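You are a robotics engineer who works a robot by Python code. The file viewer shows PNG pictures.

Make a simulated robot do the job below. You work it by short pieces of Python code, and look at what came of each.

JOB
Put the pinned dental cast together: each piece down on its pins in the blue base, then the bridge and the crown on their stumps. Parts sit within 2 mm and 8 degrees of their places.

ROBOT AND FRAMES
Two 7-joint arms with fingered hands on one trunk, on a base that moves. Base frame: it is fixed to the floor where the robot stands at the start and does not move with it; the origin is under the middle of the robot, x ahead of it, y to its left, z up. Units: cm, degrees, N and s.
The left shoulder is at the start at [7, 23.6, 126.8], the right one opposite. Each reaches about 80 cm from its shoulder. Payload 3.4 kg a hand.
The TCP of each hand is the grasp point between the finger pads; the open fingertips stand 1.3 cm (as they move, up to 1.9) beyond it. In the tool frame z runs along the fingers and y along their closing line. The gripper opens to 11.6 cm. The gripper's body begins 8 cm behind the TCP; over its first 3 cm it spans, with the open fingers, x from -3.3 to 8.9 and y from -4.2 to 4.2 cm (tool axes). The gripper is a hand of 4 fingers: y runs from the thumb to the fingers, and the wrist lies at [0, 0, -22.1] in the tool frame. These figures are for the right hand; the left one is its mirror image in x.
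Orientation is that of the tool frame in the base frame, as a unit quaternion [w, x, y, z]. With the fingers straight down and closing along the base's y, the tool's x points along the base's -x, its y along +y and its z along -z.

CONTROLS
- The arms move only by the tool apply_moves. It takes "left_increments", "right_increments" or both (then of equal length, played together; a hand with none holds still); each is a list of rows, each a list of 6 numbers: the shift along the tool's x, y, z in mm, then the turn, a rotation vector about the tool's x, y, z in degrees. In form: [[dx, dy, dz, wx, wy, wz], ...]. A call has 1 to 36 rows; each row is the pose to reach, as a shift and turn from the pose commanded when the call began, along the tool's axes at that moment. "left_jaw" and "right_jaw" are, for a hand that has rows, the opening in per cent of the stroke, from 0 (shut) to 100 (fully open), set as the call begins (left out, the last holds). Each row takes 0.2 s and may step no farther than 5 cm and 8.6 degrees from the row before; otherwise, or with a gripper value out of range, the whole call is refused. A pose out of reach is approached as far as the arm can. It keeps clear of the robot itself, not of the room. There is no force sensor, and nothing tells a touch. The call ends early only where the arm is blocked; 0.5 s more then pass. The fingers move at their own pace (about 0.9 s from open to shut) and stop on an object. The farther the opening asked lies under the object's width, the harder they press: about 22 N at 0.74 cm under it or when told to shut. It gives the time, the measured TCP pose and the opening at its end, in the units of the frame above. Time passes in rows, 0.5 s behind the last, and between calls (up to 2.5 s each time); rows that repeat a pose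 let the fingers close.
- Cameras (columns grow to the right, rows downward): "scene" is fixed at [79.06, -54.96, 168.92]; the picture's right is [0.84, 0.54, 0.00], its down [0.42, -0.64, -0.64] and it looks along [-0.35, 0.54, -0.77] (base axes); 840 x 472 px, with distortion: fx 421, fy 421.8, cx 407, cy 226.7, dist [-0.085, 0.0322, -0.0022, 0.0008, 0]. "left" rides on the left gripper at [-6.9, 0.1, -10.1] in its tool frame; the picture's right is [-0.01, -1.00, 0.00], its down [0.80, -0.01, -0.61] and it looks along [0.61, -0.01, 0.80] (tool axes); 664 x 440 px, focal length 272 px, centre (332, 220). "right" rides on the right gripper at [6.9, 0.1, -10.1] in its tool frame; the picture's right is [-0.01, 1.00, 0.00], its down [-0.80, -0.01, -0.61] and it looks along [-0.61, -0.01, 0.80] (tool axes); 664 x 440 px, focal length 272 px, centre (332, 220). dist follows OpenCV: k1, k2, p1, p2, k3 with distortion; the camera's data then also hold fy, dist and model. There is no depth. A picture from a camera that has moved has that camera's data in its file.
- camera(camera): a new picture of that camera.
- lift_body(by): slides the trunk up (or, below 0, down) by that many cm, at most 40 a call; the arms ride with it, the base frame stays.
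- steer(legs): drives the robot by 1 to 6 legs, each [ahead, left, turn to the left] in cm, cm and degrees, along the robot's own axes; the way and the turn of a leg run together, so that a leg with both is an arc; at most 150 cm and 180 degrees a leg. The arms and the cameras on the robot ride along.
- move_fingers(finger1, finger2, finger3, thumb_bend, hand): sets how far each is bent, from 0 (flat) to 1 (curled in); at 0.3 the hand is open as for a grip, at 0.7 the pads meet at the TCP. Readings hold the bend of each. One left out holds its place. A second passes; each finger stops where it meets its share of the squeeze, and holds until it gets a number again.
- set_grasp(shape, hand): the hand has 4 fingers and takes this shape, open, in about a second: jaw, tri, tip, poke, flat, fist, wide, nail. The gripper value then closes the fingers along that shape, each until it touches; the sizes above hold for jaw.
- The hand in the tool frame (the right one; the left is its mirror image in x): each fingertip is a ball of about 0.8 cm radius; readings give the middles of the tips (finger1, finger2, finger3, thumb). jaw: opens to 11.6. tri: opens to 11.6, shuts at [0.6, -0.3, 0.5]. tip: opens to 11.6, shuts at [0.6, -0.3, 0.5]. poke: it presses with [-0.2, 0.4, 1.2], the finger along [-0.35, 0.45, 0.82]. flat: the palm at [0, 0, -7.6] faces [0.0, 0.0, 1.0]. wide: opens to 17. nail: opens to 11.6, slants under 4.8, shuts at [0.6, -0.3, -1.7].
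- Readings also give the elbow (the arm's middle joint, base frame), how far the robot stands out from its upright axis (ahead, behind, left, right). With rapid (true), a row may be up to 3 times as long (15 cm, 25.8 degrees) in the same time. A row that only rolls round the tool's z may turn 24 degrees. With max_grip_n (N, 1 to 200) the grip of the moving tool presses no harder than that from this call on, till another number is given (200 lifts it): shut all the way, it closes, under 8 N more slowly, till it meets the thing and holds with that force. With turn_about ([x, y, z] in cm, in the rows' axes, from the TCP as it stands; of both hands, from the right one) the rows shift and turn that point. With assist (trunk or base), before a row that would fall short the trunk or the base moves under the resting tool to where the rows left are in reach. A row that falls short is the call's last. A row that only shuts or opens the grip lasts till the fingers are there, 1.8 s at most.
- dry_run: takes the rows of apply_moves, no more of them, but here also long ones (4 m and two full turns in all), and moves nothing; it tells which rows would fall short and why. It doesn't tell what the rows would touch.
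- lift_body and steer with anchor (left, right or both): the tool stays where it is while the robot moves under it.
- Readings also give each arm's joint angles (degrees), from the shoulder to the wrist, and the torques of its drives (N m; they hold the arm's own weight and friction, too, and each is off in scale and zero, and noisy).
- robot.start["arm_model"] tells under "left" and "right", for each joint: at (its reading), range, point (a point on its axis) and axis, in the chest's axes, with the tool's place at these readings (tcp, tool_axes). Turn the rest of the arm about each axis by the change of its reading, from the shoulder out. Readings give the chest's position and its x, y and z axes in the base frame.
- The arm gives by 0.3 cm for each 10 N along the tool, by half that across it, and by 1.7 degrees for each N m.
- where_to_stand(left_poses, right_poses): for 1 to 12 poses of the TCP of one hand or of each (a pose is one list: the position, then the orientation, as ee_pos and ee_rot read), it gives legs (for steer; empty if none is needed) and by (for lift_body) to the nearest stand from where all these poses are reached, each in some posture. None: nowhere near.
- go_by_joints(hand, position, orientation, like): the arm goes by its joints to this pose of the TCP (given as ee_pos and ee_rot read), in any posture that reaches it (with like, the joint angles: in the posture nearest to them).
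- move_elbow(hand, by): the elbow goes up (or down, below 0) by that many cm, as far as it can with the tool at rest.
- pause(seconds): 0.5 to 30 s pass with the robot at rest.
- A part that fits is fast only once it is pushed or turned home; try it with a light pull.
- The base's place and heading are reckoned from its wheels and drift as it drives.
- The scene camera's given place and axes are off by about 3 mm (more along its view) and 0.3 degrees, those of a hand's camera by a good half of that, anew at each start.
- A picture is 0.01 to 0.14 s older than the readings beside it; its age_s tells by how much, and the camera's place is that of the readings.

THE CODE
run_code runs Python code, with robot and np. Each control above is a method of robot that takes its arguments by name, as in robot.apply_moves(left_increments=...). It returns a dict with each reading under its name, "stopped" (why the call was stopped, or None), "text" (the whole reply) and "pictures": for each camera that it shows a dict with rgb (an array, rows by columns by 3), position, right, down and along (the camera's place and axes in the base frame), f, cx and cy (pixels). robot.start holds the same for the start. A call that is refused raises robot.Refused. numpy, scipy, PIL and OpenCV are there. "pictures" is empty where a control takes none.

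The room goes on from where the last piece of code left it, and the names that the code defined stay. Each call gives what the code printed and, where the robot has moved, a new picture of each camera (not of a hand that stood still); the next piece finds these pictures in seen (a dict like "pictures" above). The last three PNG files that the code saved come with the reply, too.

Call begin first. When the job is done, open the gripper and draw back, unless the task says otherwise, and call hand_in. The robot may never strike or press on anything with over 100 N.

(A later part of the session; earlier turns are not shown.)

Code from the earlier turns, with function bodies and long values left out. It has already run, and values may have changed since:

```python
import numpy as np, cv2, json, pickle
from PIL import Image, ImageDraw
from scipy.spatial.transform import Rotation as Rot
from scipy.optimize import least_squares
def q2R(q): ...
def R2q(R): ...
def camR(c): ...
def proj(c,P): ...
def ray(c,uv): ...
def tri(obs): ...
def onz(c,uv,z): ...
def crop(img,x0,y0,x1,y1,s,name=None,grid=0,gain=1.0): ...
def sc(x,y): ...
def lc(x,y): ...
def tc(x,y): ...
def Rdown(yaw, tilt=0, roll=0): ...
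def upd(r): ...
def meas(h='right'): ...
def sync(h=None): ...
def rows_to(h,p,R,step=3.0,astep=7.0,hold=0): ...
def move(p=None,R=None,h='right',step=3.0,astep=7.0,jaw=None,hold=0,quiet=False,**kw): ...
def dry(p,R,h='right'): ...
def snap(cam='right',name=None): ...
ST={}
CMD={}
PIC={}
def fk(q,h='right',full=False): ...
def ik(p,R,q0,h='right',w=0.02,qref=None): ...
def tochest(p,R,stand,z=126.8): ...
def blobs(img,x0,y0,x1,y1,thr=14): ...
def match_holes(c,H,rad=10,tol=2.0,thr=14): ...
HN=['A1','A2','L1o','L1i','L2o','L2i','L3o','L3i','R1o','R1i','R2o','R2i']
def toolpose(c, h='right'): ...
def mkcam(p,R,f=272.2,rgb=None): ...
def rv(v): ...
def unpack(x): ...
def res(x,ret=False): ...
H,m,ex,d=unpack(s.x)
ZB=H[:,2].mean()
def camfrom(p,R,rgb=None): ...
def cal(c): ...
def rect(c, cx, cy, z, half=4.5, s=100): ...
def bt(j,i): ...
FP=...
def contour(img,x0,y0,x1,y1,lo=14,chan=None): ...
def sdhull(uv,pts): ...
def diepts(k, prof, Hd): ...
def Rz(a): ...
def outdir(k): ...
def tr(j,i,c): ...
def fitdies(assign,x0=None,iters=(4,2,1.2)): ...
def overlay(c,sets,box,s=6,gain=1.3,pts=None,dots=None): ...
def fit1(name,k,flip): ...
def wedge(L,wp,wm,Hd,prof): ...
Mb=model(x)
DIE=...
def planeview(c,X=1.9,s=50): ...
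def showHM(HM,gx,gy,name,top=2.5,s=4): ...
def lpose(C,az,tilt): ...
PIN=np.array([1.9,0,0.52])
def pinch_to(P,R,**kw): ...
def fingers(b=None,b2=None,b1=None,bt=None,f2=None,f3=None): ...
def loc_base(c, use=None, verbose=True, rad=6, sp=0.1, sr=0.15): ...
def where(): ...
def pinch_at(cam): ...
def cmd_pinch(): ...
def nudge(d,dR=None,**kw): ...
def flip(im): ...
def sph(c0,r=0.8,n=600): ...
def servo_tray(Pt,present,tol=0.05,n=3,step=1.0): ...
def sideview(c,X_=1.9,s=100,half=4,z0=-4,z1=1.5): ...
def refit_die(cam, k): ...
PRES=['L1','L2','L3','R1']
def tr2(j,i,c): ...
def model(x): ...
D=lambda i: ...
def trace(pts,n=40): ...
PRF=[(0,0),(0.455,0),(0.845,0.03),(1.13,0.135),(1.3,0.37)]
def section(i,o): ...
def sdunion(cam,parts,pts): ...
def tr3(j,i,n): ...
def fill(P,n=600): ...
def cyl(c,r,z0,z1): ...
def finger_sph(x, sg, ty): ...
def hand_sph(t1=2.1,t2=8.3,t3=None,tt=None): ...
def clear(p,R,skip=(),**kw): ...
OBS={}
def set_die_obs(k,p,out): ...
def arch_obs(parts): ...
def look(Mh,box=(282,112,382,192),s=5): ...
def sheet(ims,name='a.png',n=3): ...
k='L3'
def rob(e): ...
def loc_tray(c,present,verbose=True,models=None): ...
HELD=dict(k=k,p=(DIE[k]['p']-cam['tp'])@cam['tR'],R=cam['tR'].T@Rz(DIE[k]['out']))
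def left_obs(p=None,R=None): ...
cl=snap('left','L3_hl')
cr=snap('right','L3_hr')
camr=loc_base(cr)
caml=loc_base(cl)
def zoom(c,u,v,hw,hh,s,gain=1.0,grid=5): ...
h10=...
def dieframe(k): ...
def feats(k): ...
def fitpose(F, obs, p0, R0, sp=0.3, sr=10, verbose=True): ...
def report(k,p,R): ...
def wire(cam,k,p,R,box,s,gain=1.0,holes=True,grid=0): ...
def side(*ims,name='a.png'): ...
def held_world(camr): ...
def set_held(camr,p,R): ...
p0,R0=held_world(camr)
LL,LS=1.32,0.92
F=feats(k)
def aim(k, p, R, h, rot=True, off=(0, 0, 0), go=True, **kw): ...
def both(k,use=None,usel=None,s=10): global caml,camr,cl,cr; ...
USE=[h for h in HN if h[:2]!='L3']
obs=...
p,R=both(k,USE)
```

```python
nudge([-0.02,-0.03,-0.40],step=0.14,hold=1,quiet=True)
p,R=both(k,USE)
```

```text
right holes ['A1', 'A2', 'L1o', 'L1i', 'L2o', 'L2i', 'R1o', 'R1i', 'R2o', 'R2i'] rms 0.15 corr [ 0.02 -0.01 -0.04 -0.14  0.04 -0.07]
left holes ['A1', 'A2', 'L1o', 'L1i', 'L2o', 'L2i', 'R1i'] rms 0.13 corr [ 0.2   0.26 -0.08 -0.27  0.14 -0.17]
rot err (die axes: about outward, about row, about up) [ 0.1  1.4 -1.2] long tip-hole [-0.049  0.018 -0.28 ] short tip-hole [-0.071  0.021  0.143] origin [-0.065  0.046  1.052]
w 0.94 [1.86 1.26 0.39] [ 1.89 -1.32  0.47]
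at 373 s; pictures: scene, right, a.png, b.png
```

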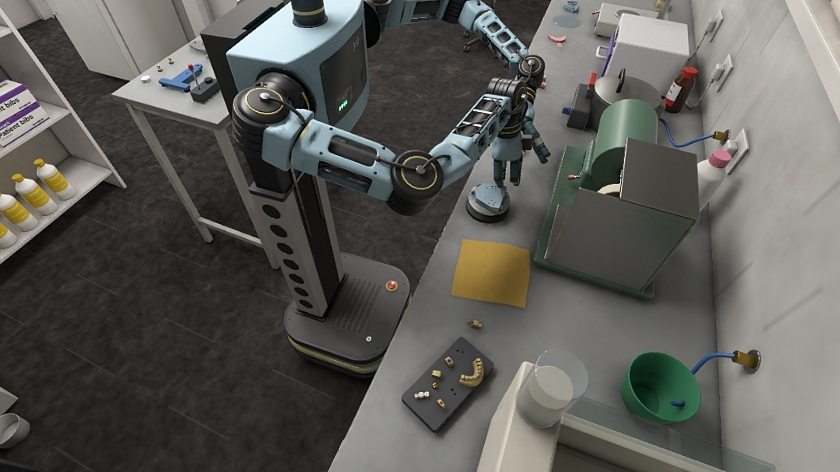

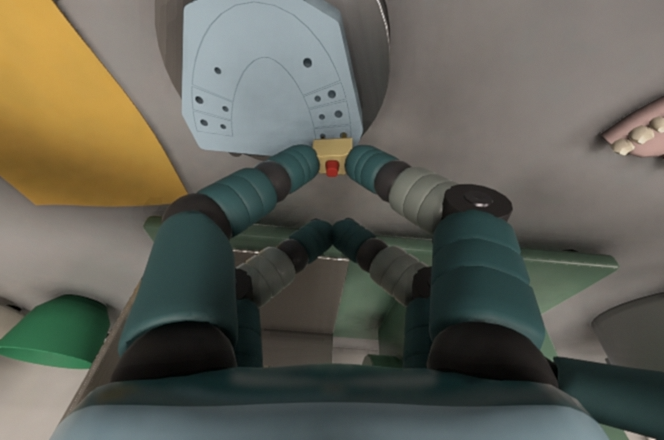

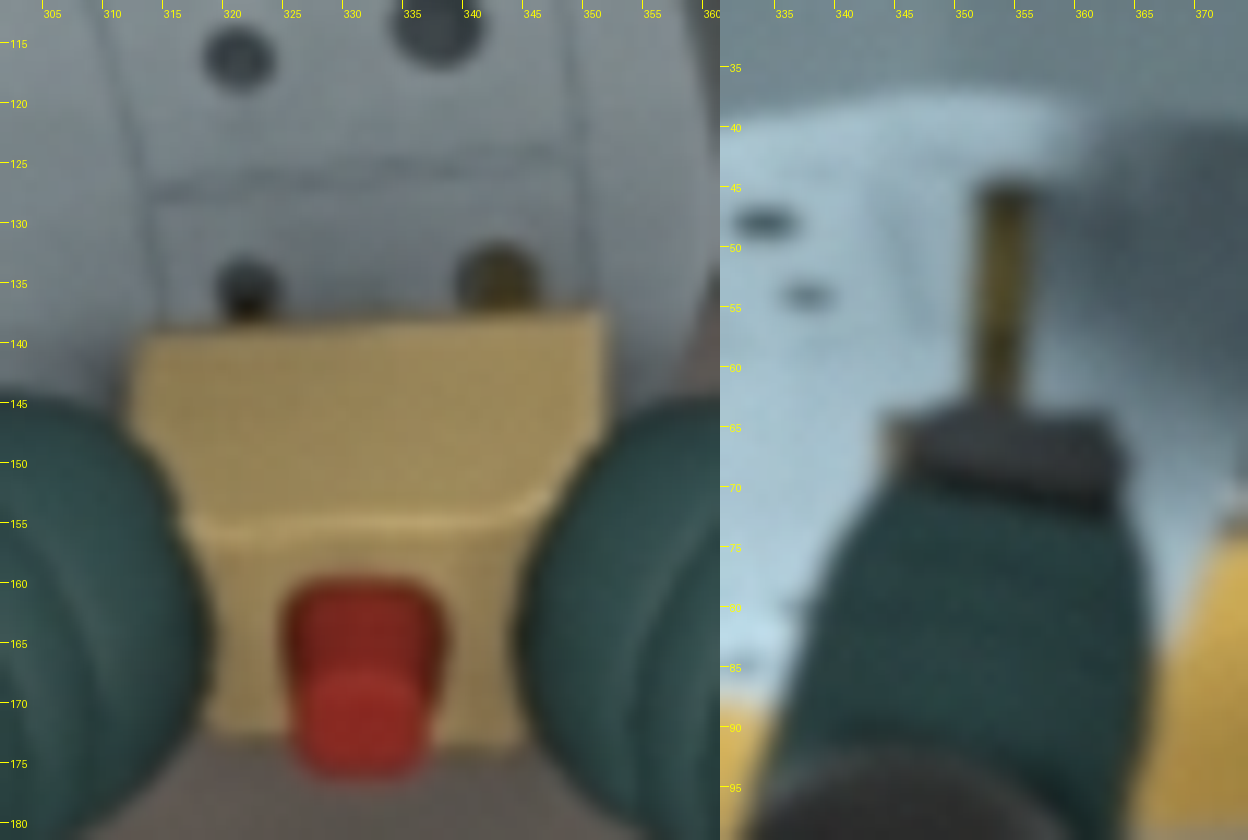

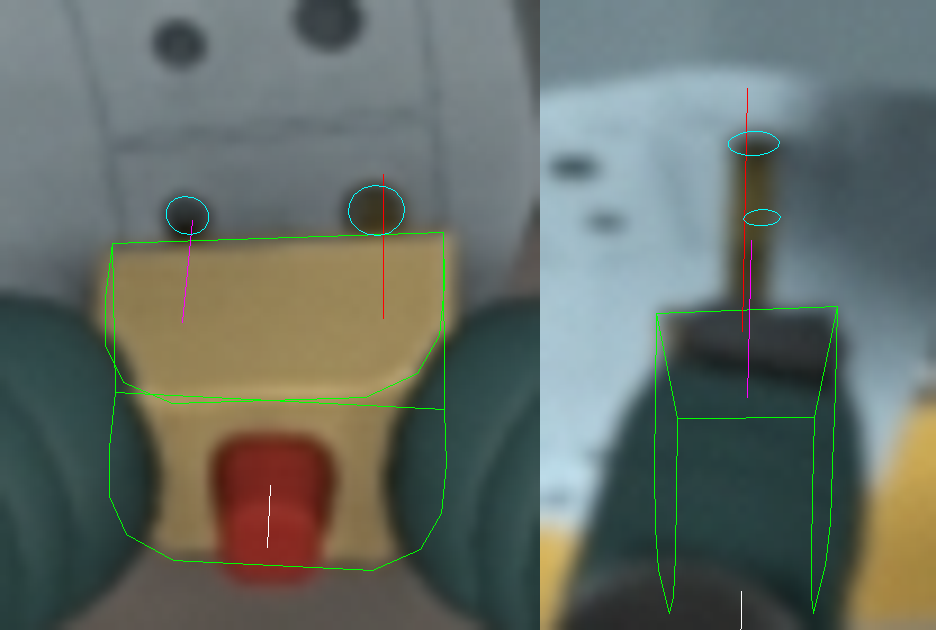

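```python
nudge([0.06,-0.03,-0.04],step=0.14,hold=0,quiet=True)
nudge([0.0,0,-0.45],step=0.15,hold=1,quiet=True)
p,R=both(k,USE)
```

```text
right holes ['A1', 'A2', 'L1o', 'L1i', 'L2o', 'L2i', 'R1o', 'R1i', 'R2o', 'R2i'] rms 0.16 corr [ 0.1   0.09  0.02 -0.18  0.12 -0.09]
left holes ['A1', 'A2', 'L1o', 'L1i', 'L2o', 'L2i', 'R1i'] rms 0.22 corr [ 0.17  0.31 -0.03 -0.2   0.09 -0.07]
rot err (die axes: about outward, about row, about up) [ 0.2  1.4 -1.3] long tip-hole [-0.002 -0.043 -0.717] short tip-hole [-0.025 -0.04  -0.292] origin [-0.018 -0.014  0.615]
w 1.03 [1.86 1.26 0.39] [ 1.88 -1.25  0.34]
at 375 s; pictures: scene, right, a.png, b.png
```

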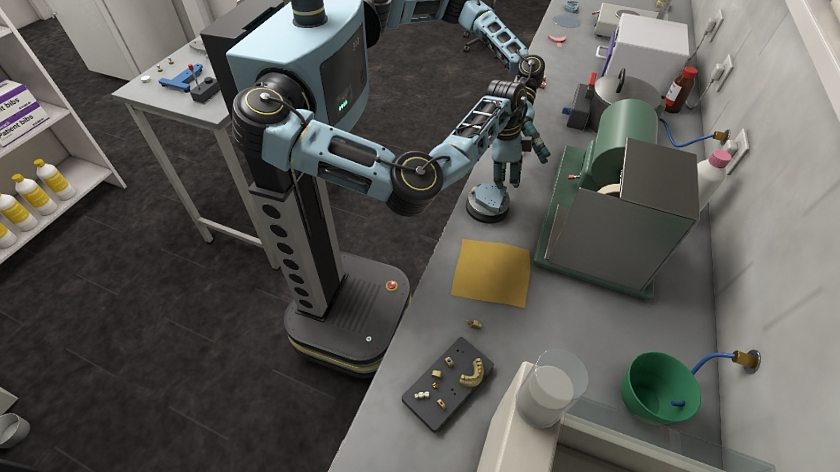

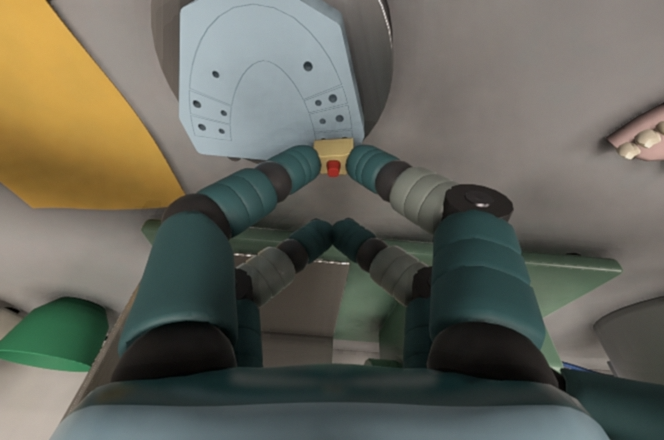

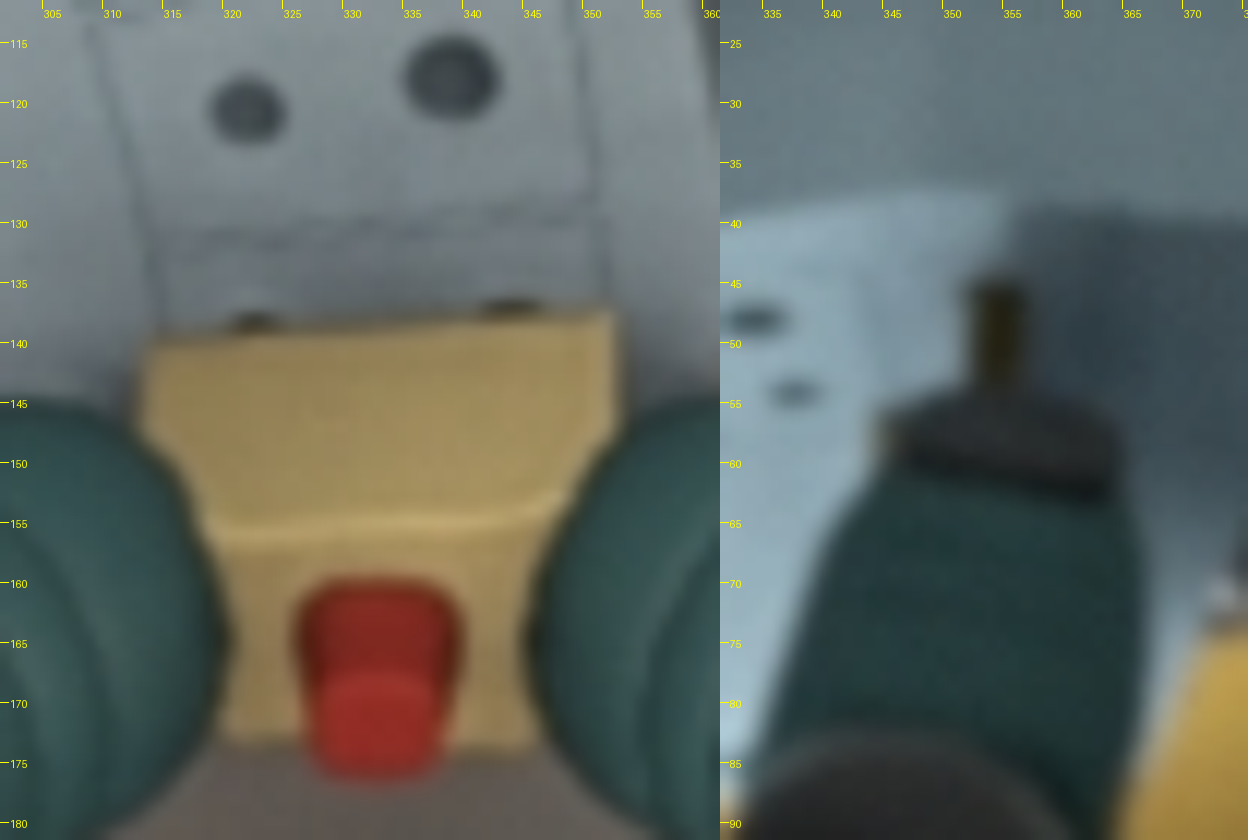

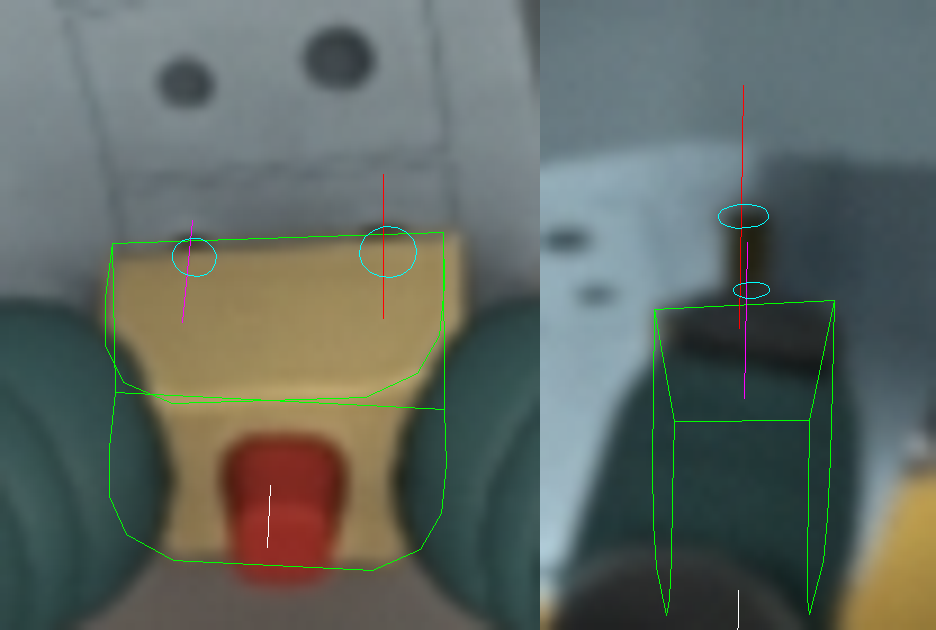

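```python
nudge([0.01,0.0,-0.50],step=0.15,hold=1,quiet=True)
cr=snap('right'); camr=loc_base(cr,USE); p,R=held_world(camr); report(k,p,R); print(cr['right_tips'])
move(jaw=20,hold=6)
nudge([0,0,1.6],step=0.5,hold=1)
def check(k,use,dz=0):
    global camr,caml,cr,cl
    cr=snap('right'); cl=snap('left'); camr=loc_base(cr,use); caml=loc_base(cl,use)
    p,R=dieframe(k); p=p+[0,0,dz]
    ur=proj(camr,p+[0,0,.7])[0].astype(int); ul=proj(caml,p+[0,0,.7])[0].astype(int)
    br=(ur[0]-32,ur[1]-35,ur[0]+32,ur[1]+35); bl=(ul[0]-25,ul[1]-35,ul[0]+25,ul[1]+35)
    side(wire(camr,k,p,R,br,11,holes=False,grid=5),wire(caml,k,p,R,bl,11,1.2,holes=False,grid=5),name='b.png')
check(k,USE)
```

```text
right holes ['A1', 'A2', 'L1o', 'L1i', 'L2o', 'L2i', 'R1o', 'R1i', 'R2o', 'R2i'] rms 0.13 corr [ 0.02  0.05 -0.01 -0.04  0.09 -0.11]
rot err (die axes: about outward, about row, about up) [ 0.1  1.3 -1.2] long tip-hole [ 0.024 -0.006 -1.18 ] short tip-hole [ 0.002 -0.003 -0.757] origin [0.009 0.02  0.152]
[[ 1.86  1.26  0.39]
 [-1.91  0.59  0.2 ]
 [-1.87 -0.7   0.14]
 [ 1.88 -1.25  0.34]]
right t 378.0 at [59.48 19.69 97.32] err [-0.05 -0.05  0.04] rot err [ 0.26 -0.22 -0.18] w 2.31
right t 379.3 at [59.66 19.73 98.93] err [ 0.13 -0.01  0.05] rot err [ 0.25 -0.11 -0.18] w 2.31
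right holes ['A1', 'A2', 'L1o', 'L1i', 'L2o', 'L2i', 'R1o', 'R1i', 'R2o', 'R2i'] rms 0.09 corr [ 0.06  0.04 -0.11 -0.05  0.22 -0.08]
left holes ['A1', 'A2', 'L1o', 'L1i', 'L2o', 'L2i', 'R1o', 'R1i'] rms 0.06 corr [ 0.1   0.35 -0.01 -0.18  0.01  0.09]
at 379 s; pictures: scene, right, b.png
```

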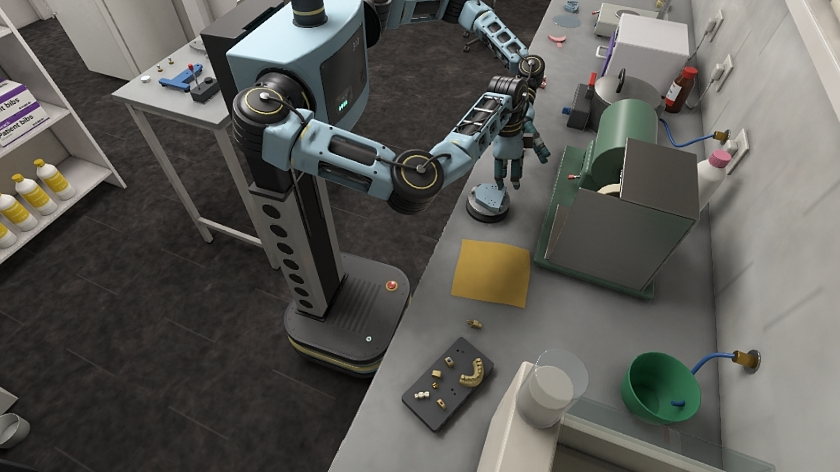

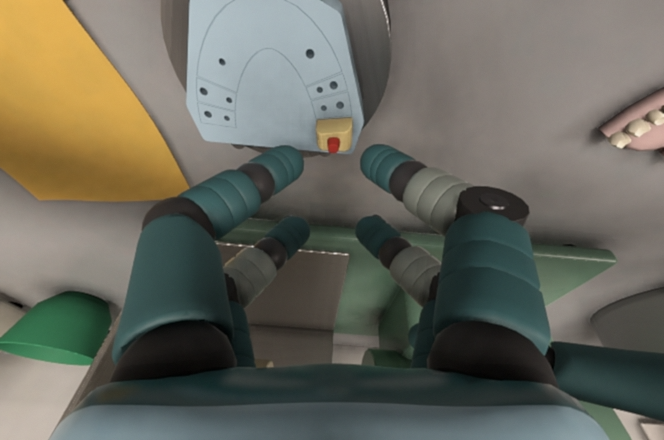

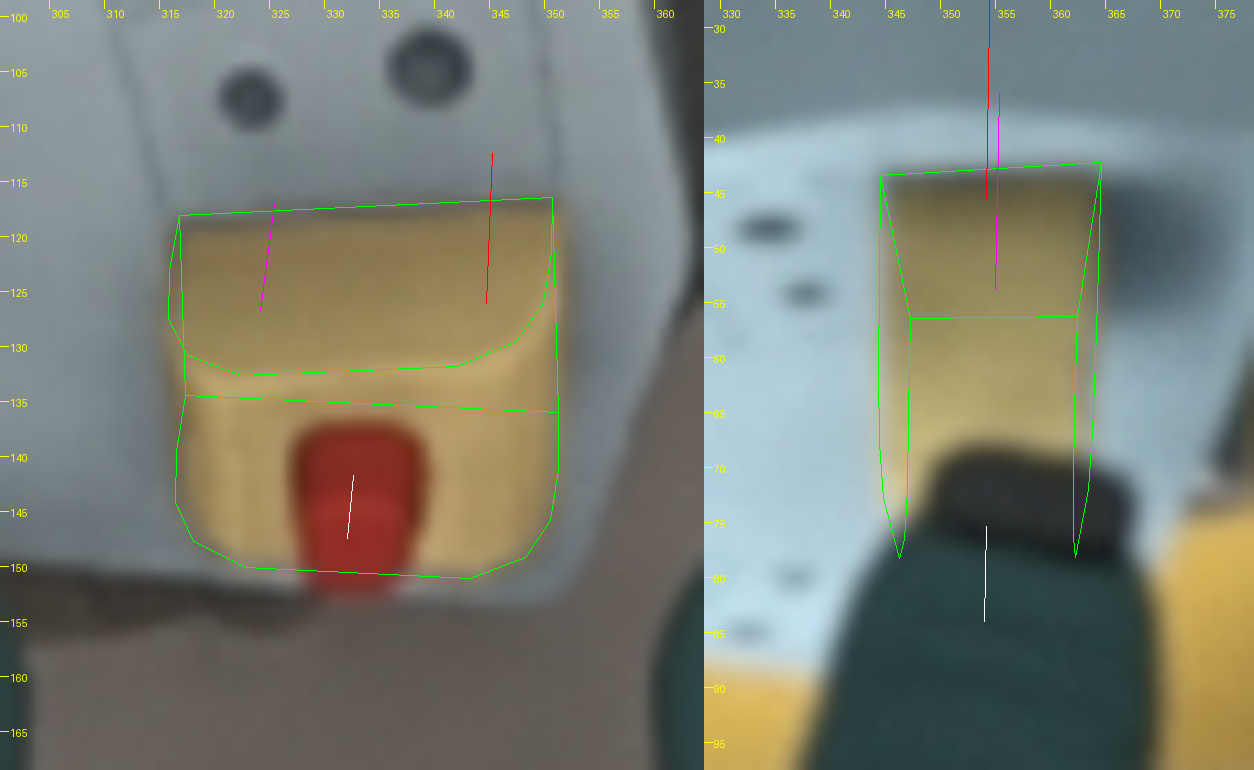

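```python
h11=r'''
def path(wps,step=3.0,astep=7.0,hold=1,**kw):
    # one call through several pinch waypoints [(P,R),...]
    p0,R0=CMD['right']; rows=[]; Pa,Ra=p0+R0@PIN,R0
    for P,R in wps:
        P=np.array(P,float); r_=Rot.from_matrix(Ra.T@R).as_rotvec(degrees=True)
        n=int(max(1,np.ceil(np.linalg.norm(P-Pa)/step),np.ceil(np.linalg.norm(r_)/astep)))
        for i in range(1,n+1):
            Ri=Ra@rv(r_*i/n); pi=Pa+(P-Pa)*i/n-Ri@PIN
            rows.append([float(v) for v in np.r_[R0.T@(pi-p0)*10,Rot.from_matrix(R0.T@Ri).as_rotvec(degrees=True)]])
        Pa,Ra=P,R
    rows+=[rows[-1]]*hold
    assert len(rows)<=36,len(rows)
    t=robot.dry_run(right_increments=rows)['text']
    assert t.startswith('every'),t
    r=upd(robot.apply_moves(right_increments=rows,**kw)); CMD['right']=(Pa-Ra@PIN,Ra)
    if r['stopped']: print('STOPPED',r['stopped']); sync('right')
    print('t',r['time'],'err',(meas()[0]-CMD['right'][0]).round(2),'w',r['right_grip_width'],r['right_joint angles']); return r
'''
open('h11.py','w').write(h11); exec(h11)
set_die_obs('L3',*[dieframe('L3')[0],outdir('L3')])
k='L2'; TL=-22; Rg=Rdown(DIE[k]['out']-90,TL); Pg=DIE[k]['p']+[0,0,1.09]
nudge([0,-1,2.5])
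path([([60,4,101],Rdown(0,TL)),([66,-20,100],Rdown(-50,TL)),(Pg+[0,0,5],Rg),(Pg+[0,0,3],Rg)],hold=2)
move(jaw=21,hold=4,quiet=True)
cam=servo_tray(Pg+[0,0,0.5],PRES,tol=0.08,n=2)
cam=servo_tray(Pg,PRES,tol=0.04,n=3,step=0.25)
print(cmd_pinch()-Pg,ST['right_fingertips'])
Mh=(Mb[k]-cam['tp'])@cam['tR']; ims=[look(Mh)]
HELD=dict(k=k,p=(DIE[k]['p']-cam['tp'])@cam['tR'],R=cam['tR'].T@Rz(DIE[k]['out']))
move(jaw=5,hold=6,max_grip_n=8); ims.append(look(Mh))
nudge([0,0,1.7],step=0.3,hold=0); ims.append(look(Mh))
sheet(ims)
```

```text
right t 380.1 at [ 59.68  18.88 101.31] err [ 0.15  0.14 -0.07] rot err [ 0.26 -0.22 -0.18] w 2.31
t 385.0 err [ 0.03 -0.09 -0.17] w 2.31 [53.4, 70.5, -61.8, 103.5, 57.2, -95.9, 25.9]
 err [-0.104 -0.001 -2.481]
 err [ 0.047 -0.074 -0.086]
 final err [-0.007 -0.006  0.014]
 err [-0.008 -0.003 -0.481]
 err [-0.01   0.031  0.029]
[-0.064 -0.078 -0.048] [[1.88, 2.14, 0.53], [-1.89, 1.96, 0.52], [-1.92, -1.96, 0.52], [1.89, -2.04, 0.54]]
t 388.9 w 2.48 [1.88 2.14 0.53] [ 1.89 -2.04  0.54] 1.96 -1.96
right t 391.1 at [ 68.32 -30.09  94.19] err [ 0.16  0.05 -0.03] rot err [-0.2  -0.11 -0.01] w 1.1
t 391.1 w 1.1 [1.9  1.29 0.42] [ 1.89 -1.29  0.4 ] 0.61 -0.62
right t 392.7 at [ 68.22 -30.11  95.9 ] err [ 0.06  0.03 -0.02] rot err [-0.2  -0.11 -0.01] w 1.1
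t 392.7 w 1.1 [1.9  1.29 0.42] [ 1.89 -1.29  0.4 ] 0.61 -0.62
at 393 s; pictures: scene, right, a.png
```

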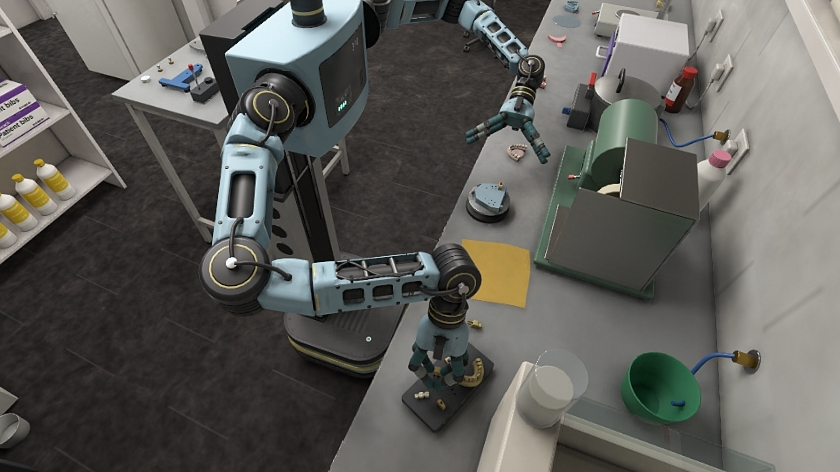

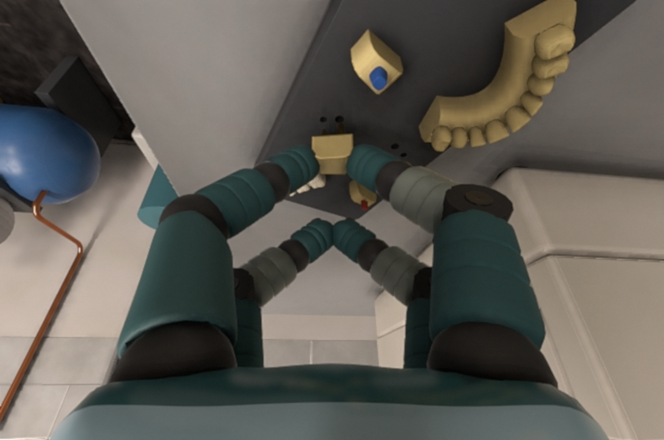

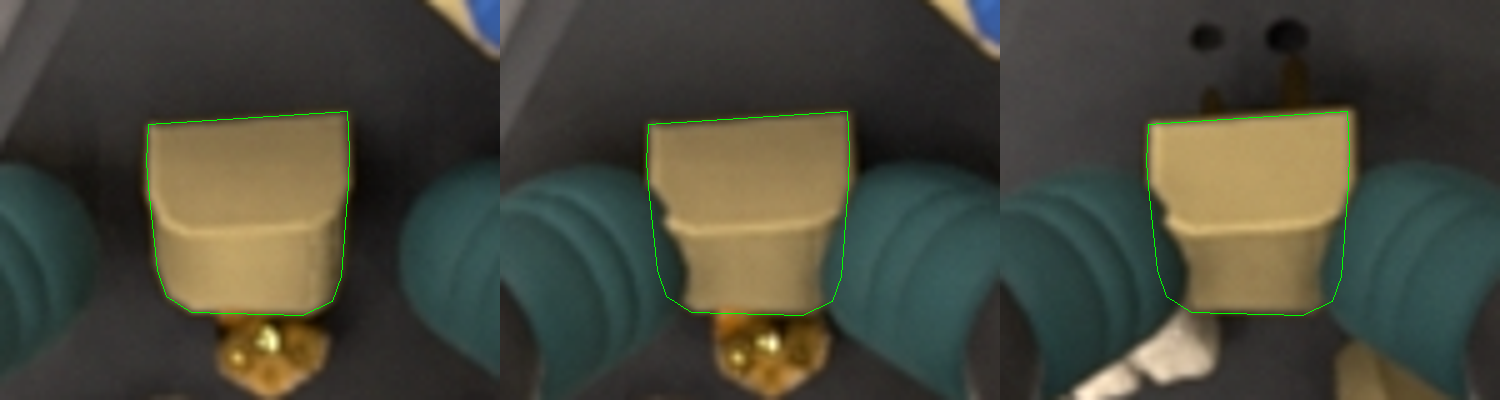

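```python
PRES.remove('L2'); OBS.pop('L2')
Rp=Rdown(outdir(k)-90,TL); Pp=np.r_[np.mean(FP[k],0),ZB+1.09]
for d_ in ([0,0,2],[0,0,0]): print(clear(Pp+d_-Rp@PIN,Rp,t1=1.35,t2=.7),clear(Pp+d_-Rp@PIN,Rp,t1=1.9,t2=1.9))
path([(Pg+[0,0,4.8],Rg),([64,-8,98],Rdown(-20,TL)),([57,8,100],Rp),(Pp+[-.6,-2,3.2],Rp),(Pp+[-.1,-.05,2.0],Rp)],hold=2)
USE=[h for h in HN if h[:2] not in('L3','L2')]
p,R=both(k,USE)
```

```text
{'base': 1.99, 'L3': 1.1} {'base': 1.99, 'L3': 1.45}
{'stand': 1.56, 'base': 0.0, 'left': 2.46, 'L3': -0.01} {'stand': 1.56, 'base': 0.01, 'left': 2.46, 'L3': 0.44}
t 398.2 err [ 0.24  0.16 -0.1 ] w 1.1 [68.3, 7.7, -79.6, 94.1, 47.6, -91.4, -18.9]
right holes ['A1', 'A2', 'L1o', 'L1i', 'R1o', 'R1i', 'R2o', 'R2i'] rms 0.12 corr [ 0.04 -0.07 -0.04  0.13  0.07  0.  ]
left holes ['A1', 'A2', 'L1o', 'L1i'] rms 0.04 corr [-0.16  0.27 -0.07 -0.26 -0.1   0.21]
rot err (die axes: about outward, about row, about up) [ 0.1 -0.   0.1] long tip-hole [0.101 0.057 0.556] short tip-hole [0.103 0.058 0.956] origin [0.104 0.058 1.876]
w 1.1 [1.9  1.29 0.42] [ 1.89 -1.29  0.4 ]
at 398 s; pictures: scene, right, a.png, b.png
```

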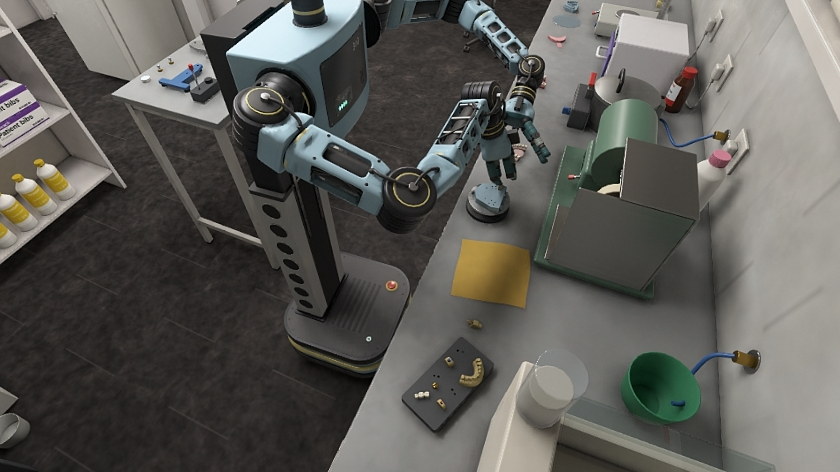

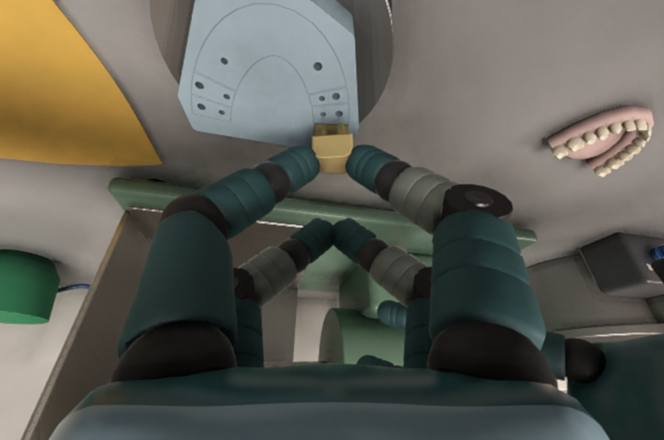

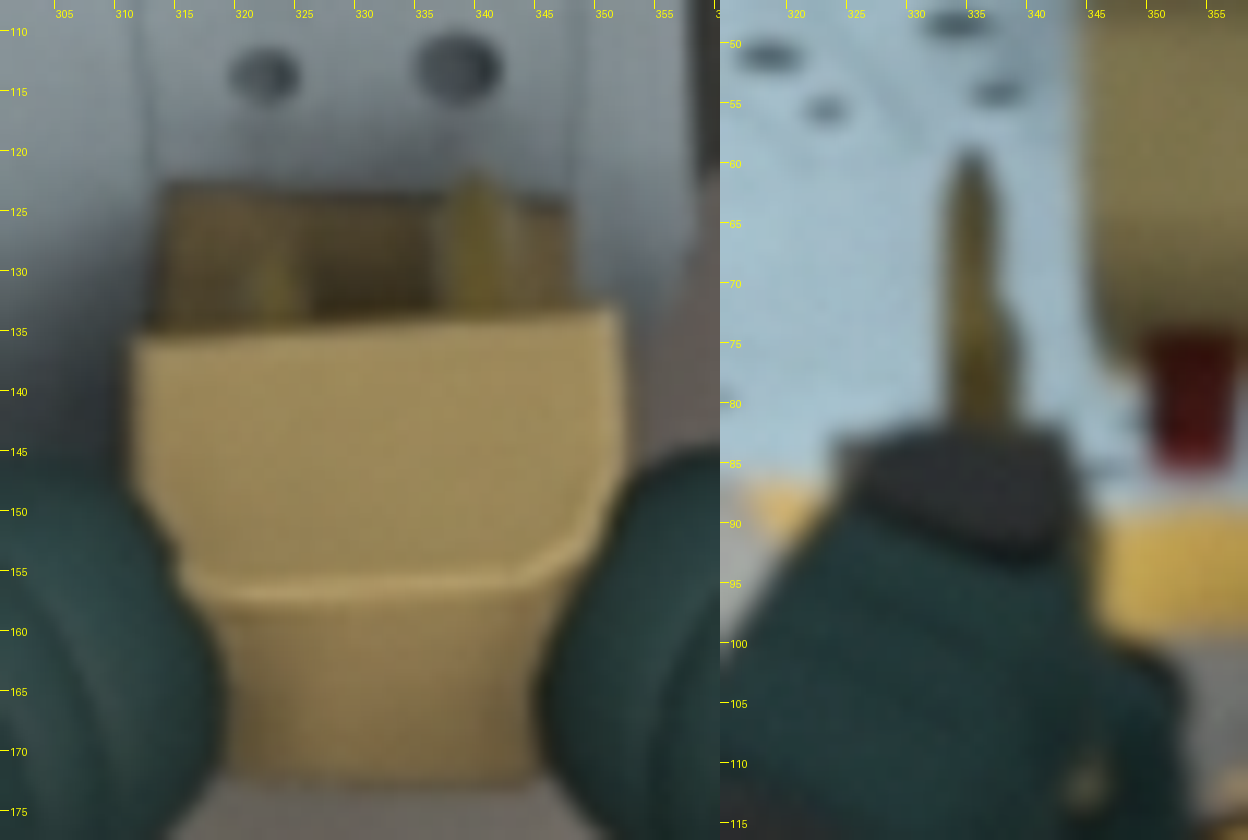

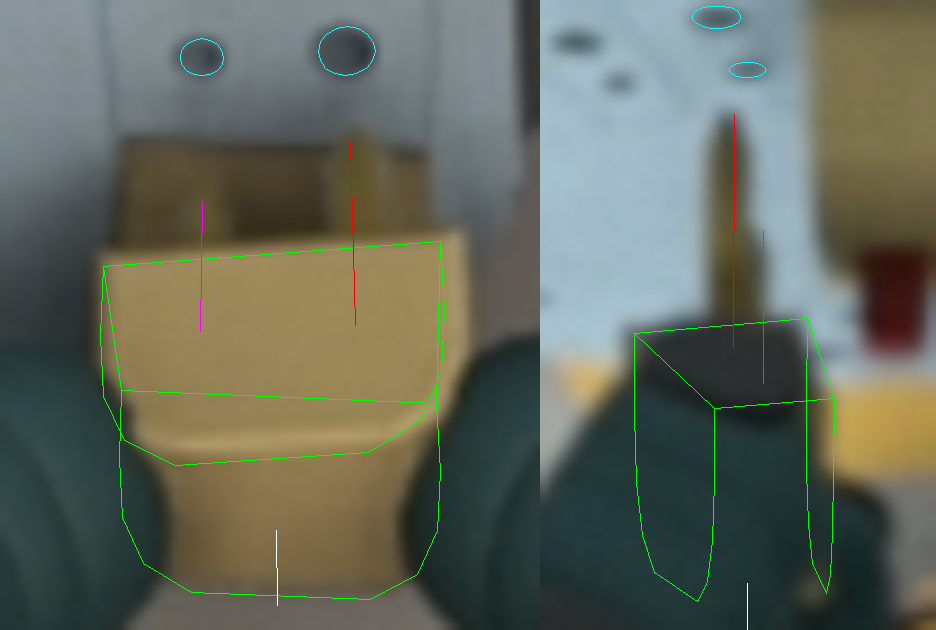

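```python
LC=loc_base(PIC['L3_hl']); LPRI=(LC['position'].copy(),camR(LC))
def loc_left(c,use):
    p0,R0=LPRI; mk=lambda p,R: mkcam(p,R,272.2,c['rgb']); idx=np.array([HN.index(u) for u in use])
    ob=match_holes(mk(p0,R0),H[idx],rad=3.5,tol=1.0,thr=6); ks=list(ob); uv=np.array([ob[k] for k in ks]); Hh=H[idx[ks]]
    s=least_squares(lambda x: np.r_[rob((proj(mk(p0+x[:3],rv(x[3:])@R0),Hh)-uv).ravel()/0.1),x[:3]/.05,x[3:]/.08],np.zeros(6))
    print('left holes',[HN[i] for i in idx[ks]],'corr',s.x.round(2)); return mk(p0+s.x[:3],rv(s.x[3:])@R0)
_lb=loc_base
def loc_base(c,use=None,**kw): return loc_left(c,use or HN) if c['cam']=='left' else _lb(c,use,**kw)
caml=loc_base(cl,USE+['L2o','L2i']); camr=loc_base(cr,USE+['L2o','L2i']); F=feats(k); p,R=held_world(camr)
obs=[(camr,'ltip',340.2,122.2,.4),(camr,'stip',323.2,128,.6),(camr,'if',312,135.8,.5),(camr,'of',None,133.4,.5),(camr,(0,0,1.3),331.8,None,.8),
     (caml,'ltip',335.4,58.6,.3),(caml,F['ltip']+[0,0,.6],335.3,None,.3),(caml,'of',323.9,83,.6)]
p,R=fitpose(F,obs,p,R,sr=2); report(k,p,R); set_held(camr,p,R)
aim(k,p,R,LL+0.14,rot=False,step=0.25,hold=1)
p,R=both(k,USE)
```

```text
left holes 12 rms 0.07 corr [ 0.06  0.33 -0.01 -0.14 -0.12  0.14]
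left holes ['A1', 'A2', 'L1o', 'L1i', 'L2o', 'L2i'] corr [-0.    0.05 -0.01 -0.04  0.01  0.02]
right holes ['A1', 'A2', 'L1o', 'L1i', 'R1o', 'R1i', 'R2o', 'R2i', 'L2o', 'L2i'] rms 0.13 corr [ 0.03 -0.08 -0.03  0.27 -0.06 -0.01]
res px [[-0.2, -0.1], [0.3, 0.6], [0.3, -0.1], [0.0, -0.2], [-0.5, 0.0], [-0.1, 0.0], [-0.0, 0.0], [0.4, 0.0]] sd [0.01 0.01 0.01 0.67 0.7  1.04]
rot err (die axes: about outward, about row, about up) [-0.  -0.5 -0. ] long tip-hole [0.06  0.064 0.529] short tip-hole [0.061 0.06  0.922] origin [0.065 0.052 1.845]
shift [-0.06  -0.064 -0.389] turn [0. 0. 0.]
right holes ['A1', 'A2', 'L1o', 'L1i', 'R1o', 'R1i', 'R2o', 'R2i'] rms 0.09 corr [ 0.04 -0.09 -0.08  0.1  -0.05 -0.  ]
left holes ['A1', 'A2', 'L1o', 'L1i'] corr [ 0.    0.02 -0.   -0.02 -0.01 -0.01]
rot err (die axes: about outward, about row, about up) [ 0.  -0.4 -0. ] long tip-hole [-0.055 -0.068  0.259] short tip-hole [-0.054 -0.071  0.653] origin [-0.051 -0.077  1.576]
w 1.1 [1.9  1.29 0.42] [ 1.89 -1.29  0.4 ]
at 399 s; pictures: scene, a.png, b.png
```

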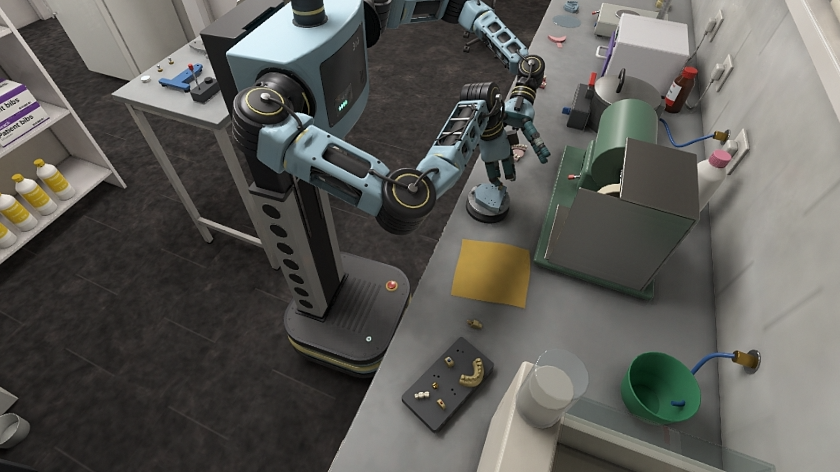

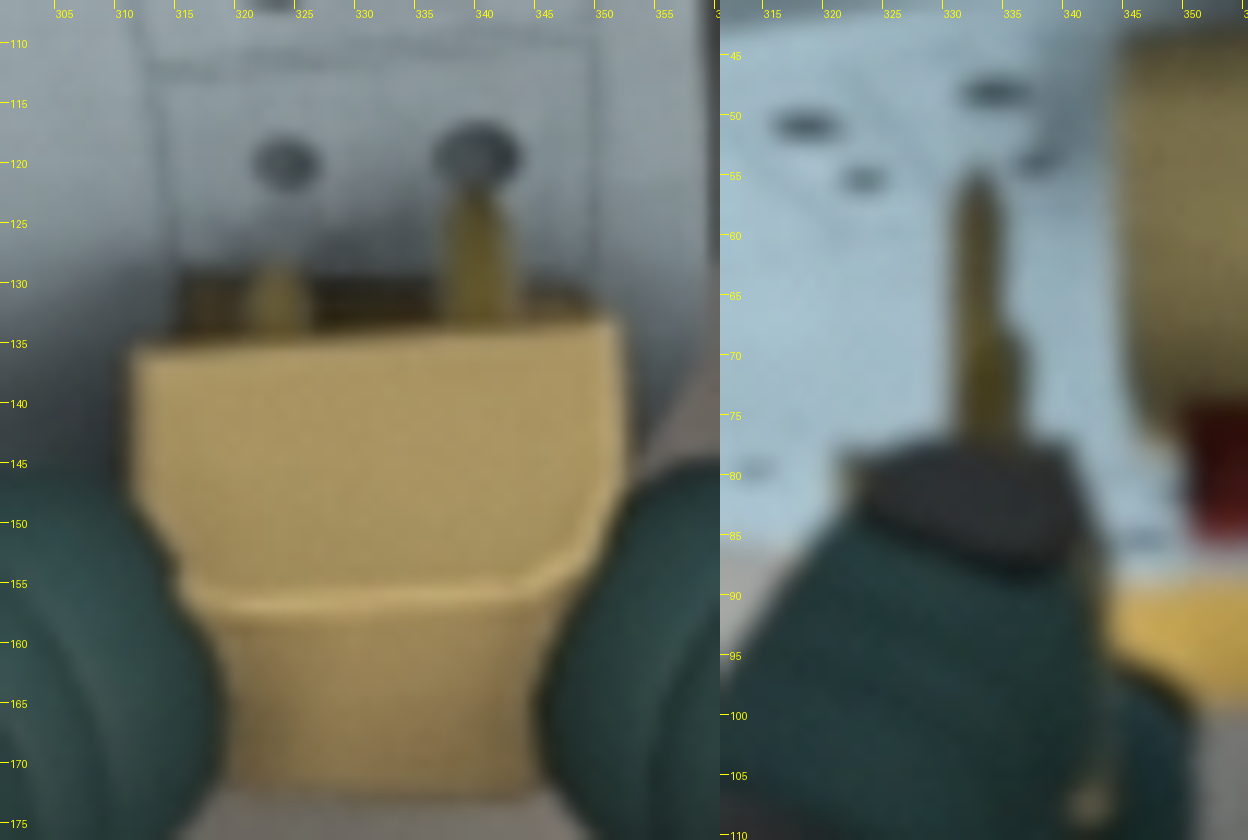

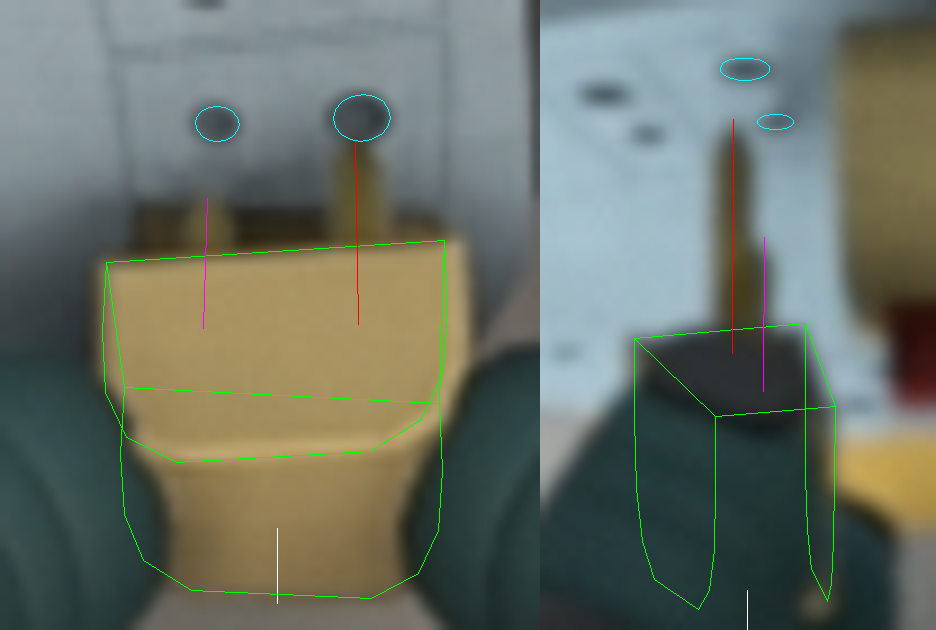

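```python
def tip_err(k,name='ltip',use=None):
    global camr
    camr=loc_base(snap('right'),use or USE,verbose=False); p,R=held_world(camr); F=feats(k)
    return p+R@F[name]-H[HN.index(k+('o' if name=='ltip' else 'i'))]
def align(k,h,name='ltip',tol=0.035,n=6,gain=0.7,bias=(0,0,0)):
    for i in range(n):
        e=tip_err(k,name)-[0,0,h]-np.array(bias); print(' e',e.round(3))
        if np.linalg.norm(e[:2])<tol and abs(e[2])<0.07: return True
        nudge(-gain*e,step=0.2,hold=1,quiet=True)
    return False
ok=align(k,0.12)
if ok: nudge([0,0,-0.42],step=0.14,hold=1,quiet=True)
p,R=both(k,USE)
```

```text
e [-0.055 -0.068  0.139]
 e [-0.002 -0.088 -0.042]
 e [-0.063 -0.003  0.005]
 e [-0.072  0.062  0.036]
 e [0.029 0.002 0.09 ]
 e [-0.011  0.002  0.025]
right holes ['A1', 'A2', 'L1o', 'L1i', 'R1o', 'R1i', 'R2o', 'R2i'] rms 0.09 corr [ 0.04 -0.04  0.    0.19 -0.04  0.05]
left holes ['A1', 'A2', 'L1o', 'L1i'] corr [ 0.01 -0.01  0.    0.02 -0.01 -0.05]
rot err (die axes: about outward, about row, about up) [ 0.1 -0.5  0. ] long tip-hole [ 0.031  0.044 -0.303] short tip-hole [0.032 0.042 0.091] origin [0.037 0.035 1.014]
w 1.1 [1.9  1.29 0.42] [ 1.89 -1.29  0.4 ]
at 403 s; pictures: scene, right, a.png, b.png
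```

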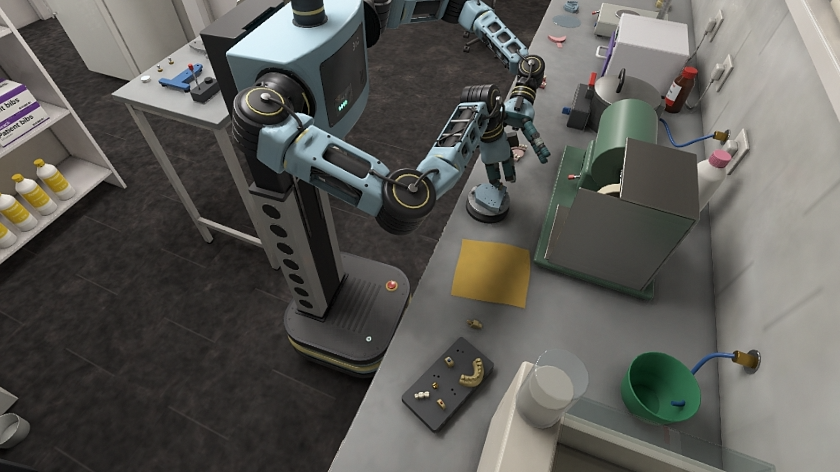

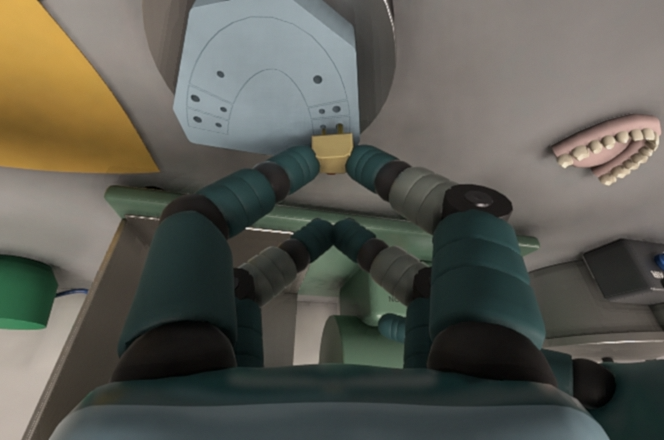

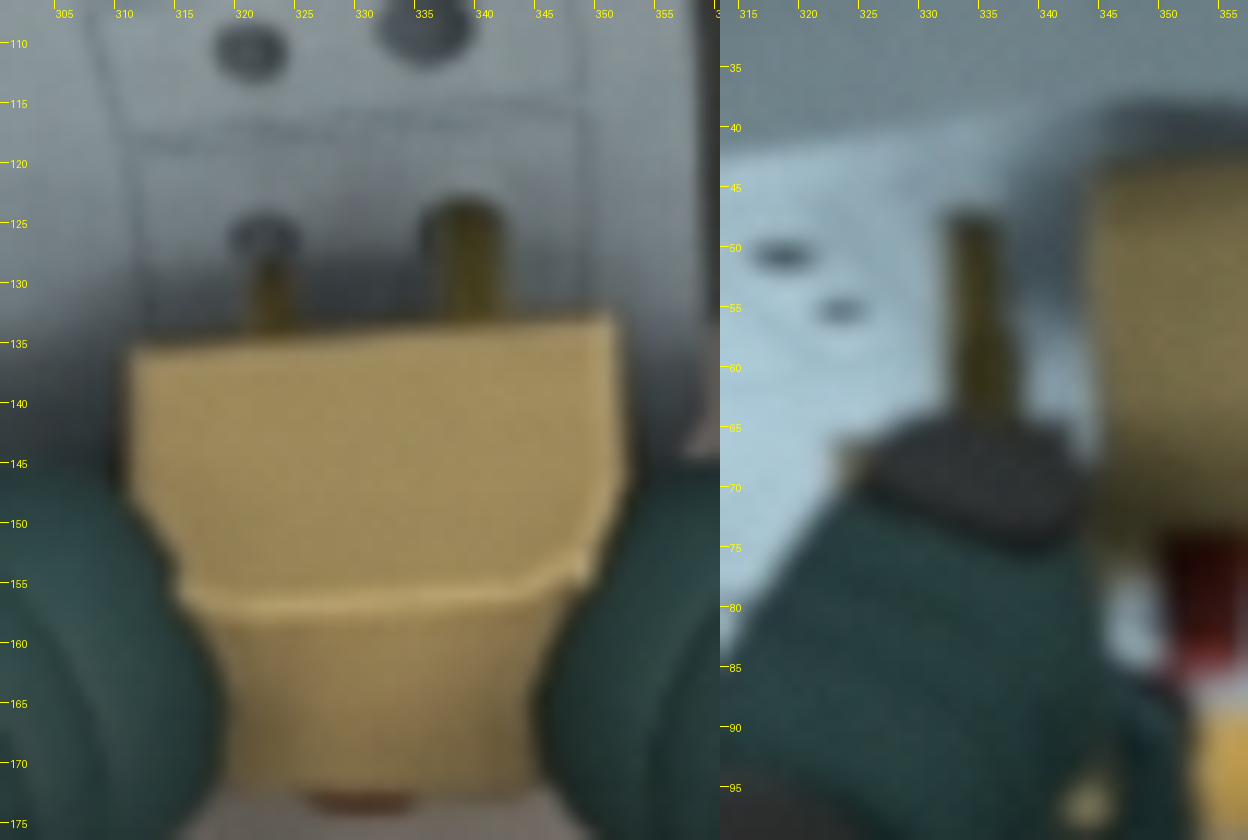

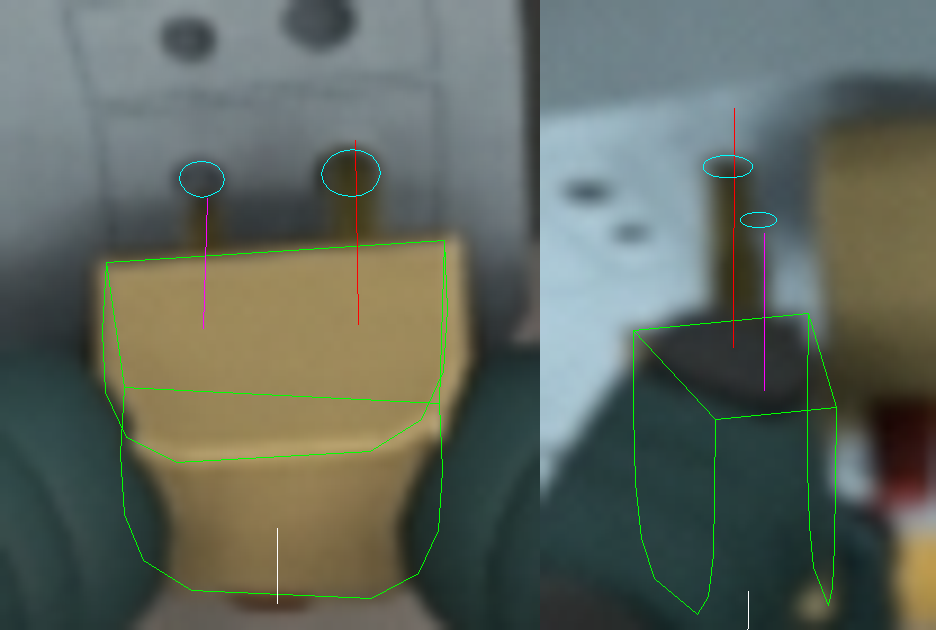

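```python
nudge([-0.03,-0.035,-0.42],step=0.14,hold=1,quiet=True)
p,R=both(k,USE)
```

```text
right holes ['A1', 'A2', 'L1o', 'L1i', 'R1o', 'R1i', 'R2o', 'R2i'] rms 0.12 corr [ 0.03 -0.   -0.11  0.25 -0.17  0.04]
left holes ['A1', 'L1o'] corr [ 0.01  0.01  0.    0.01 -0.01 -0.01]
rot err (die axes: about outward, about row, about up) [-0.2 -0.5 -0. ] long tip-hole [-0.047 -0.037 -0.706] short tip-hole [-0.047 -0.041 -0.312] origin [-0.046 -0.049  0.611]
w 1.1 [1.9  1.29 0.42] [ 1.89 -1.29  0.4 ]
at 404 s; pictures: scene, right, a.png, b.png
```

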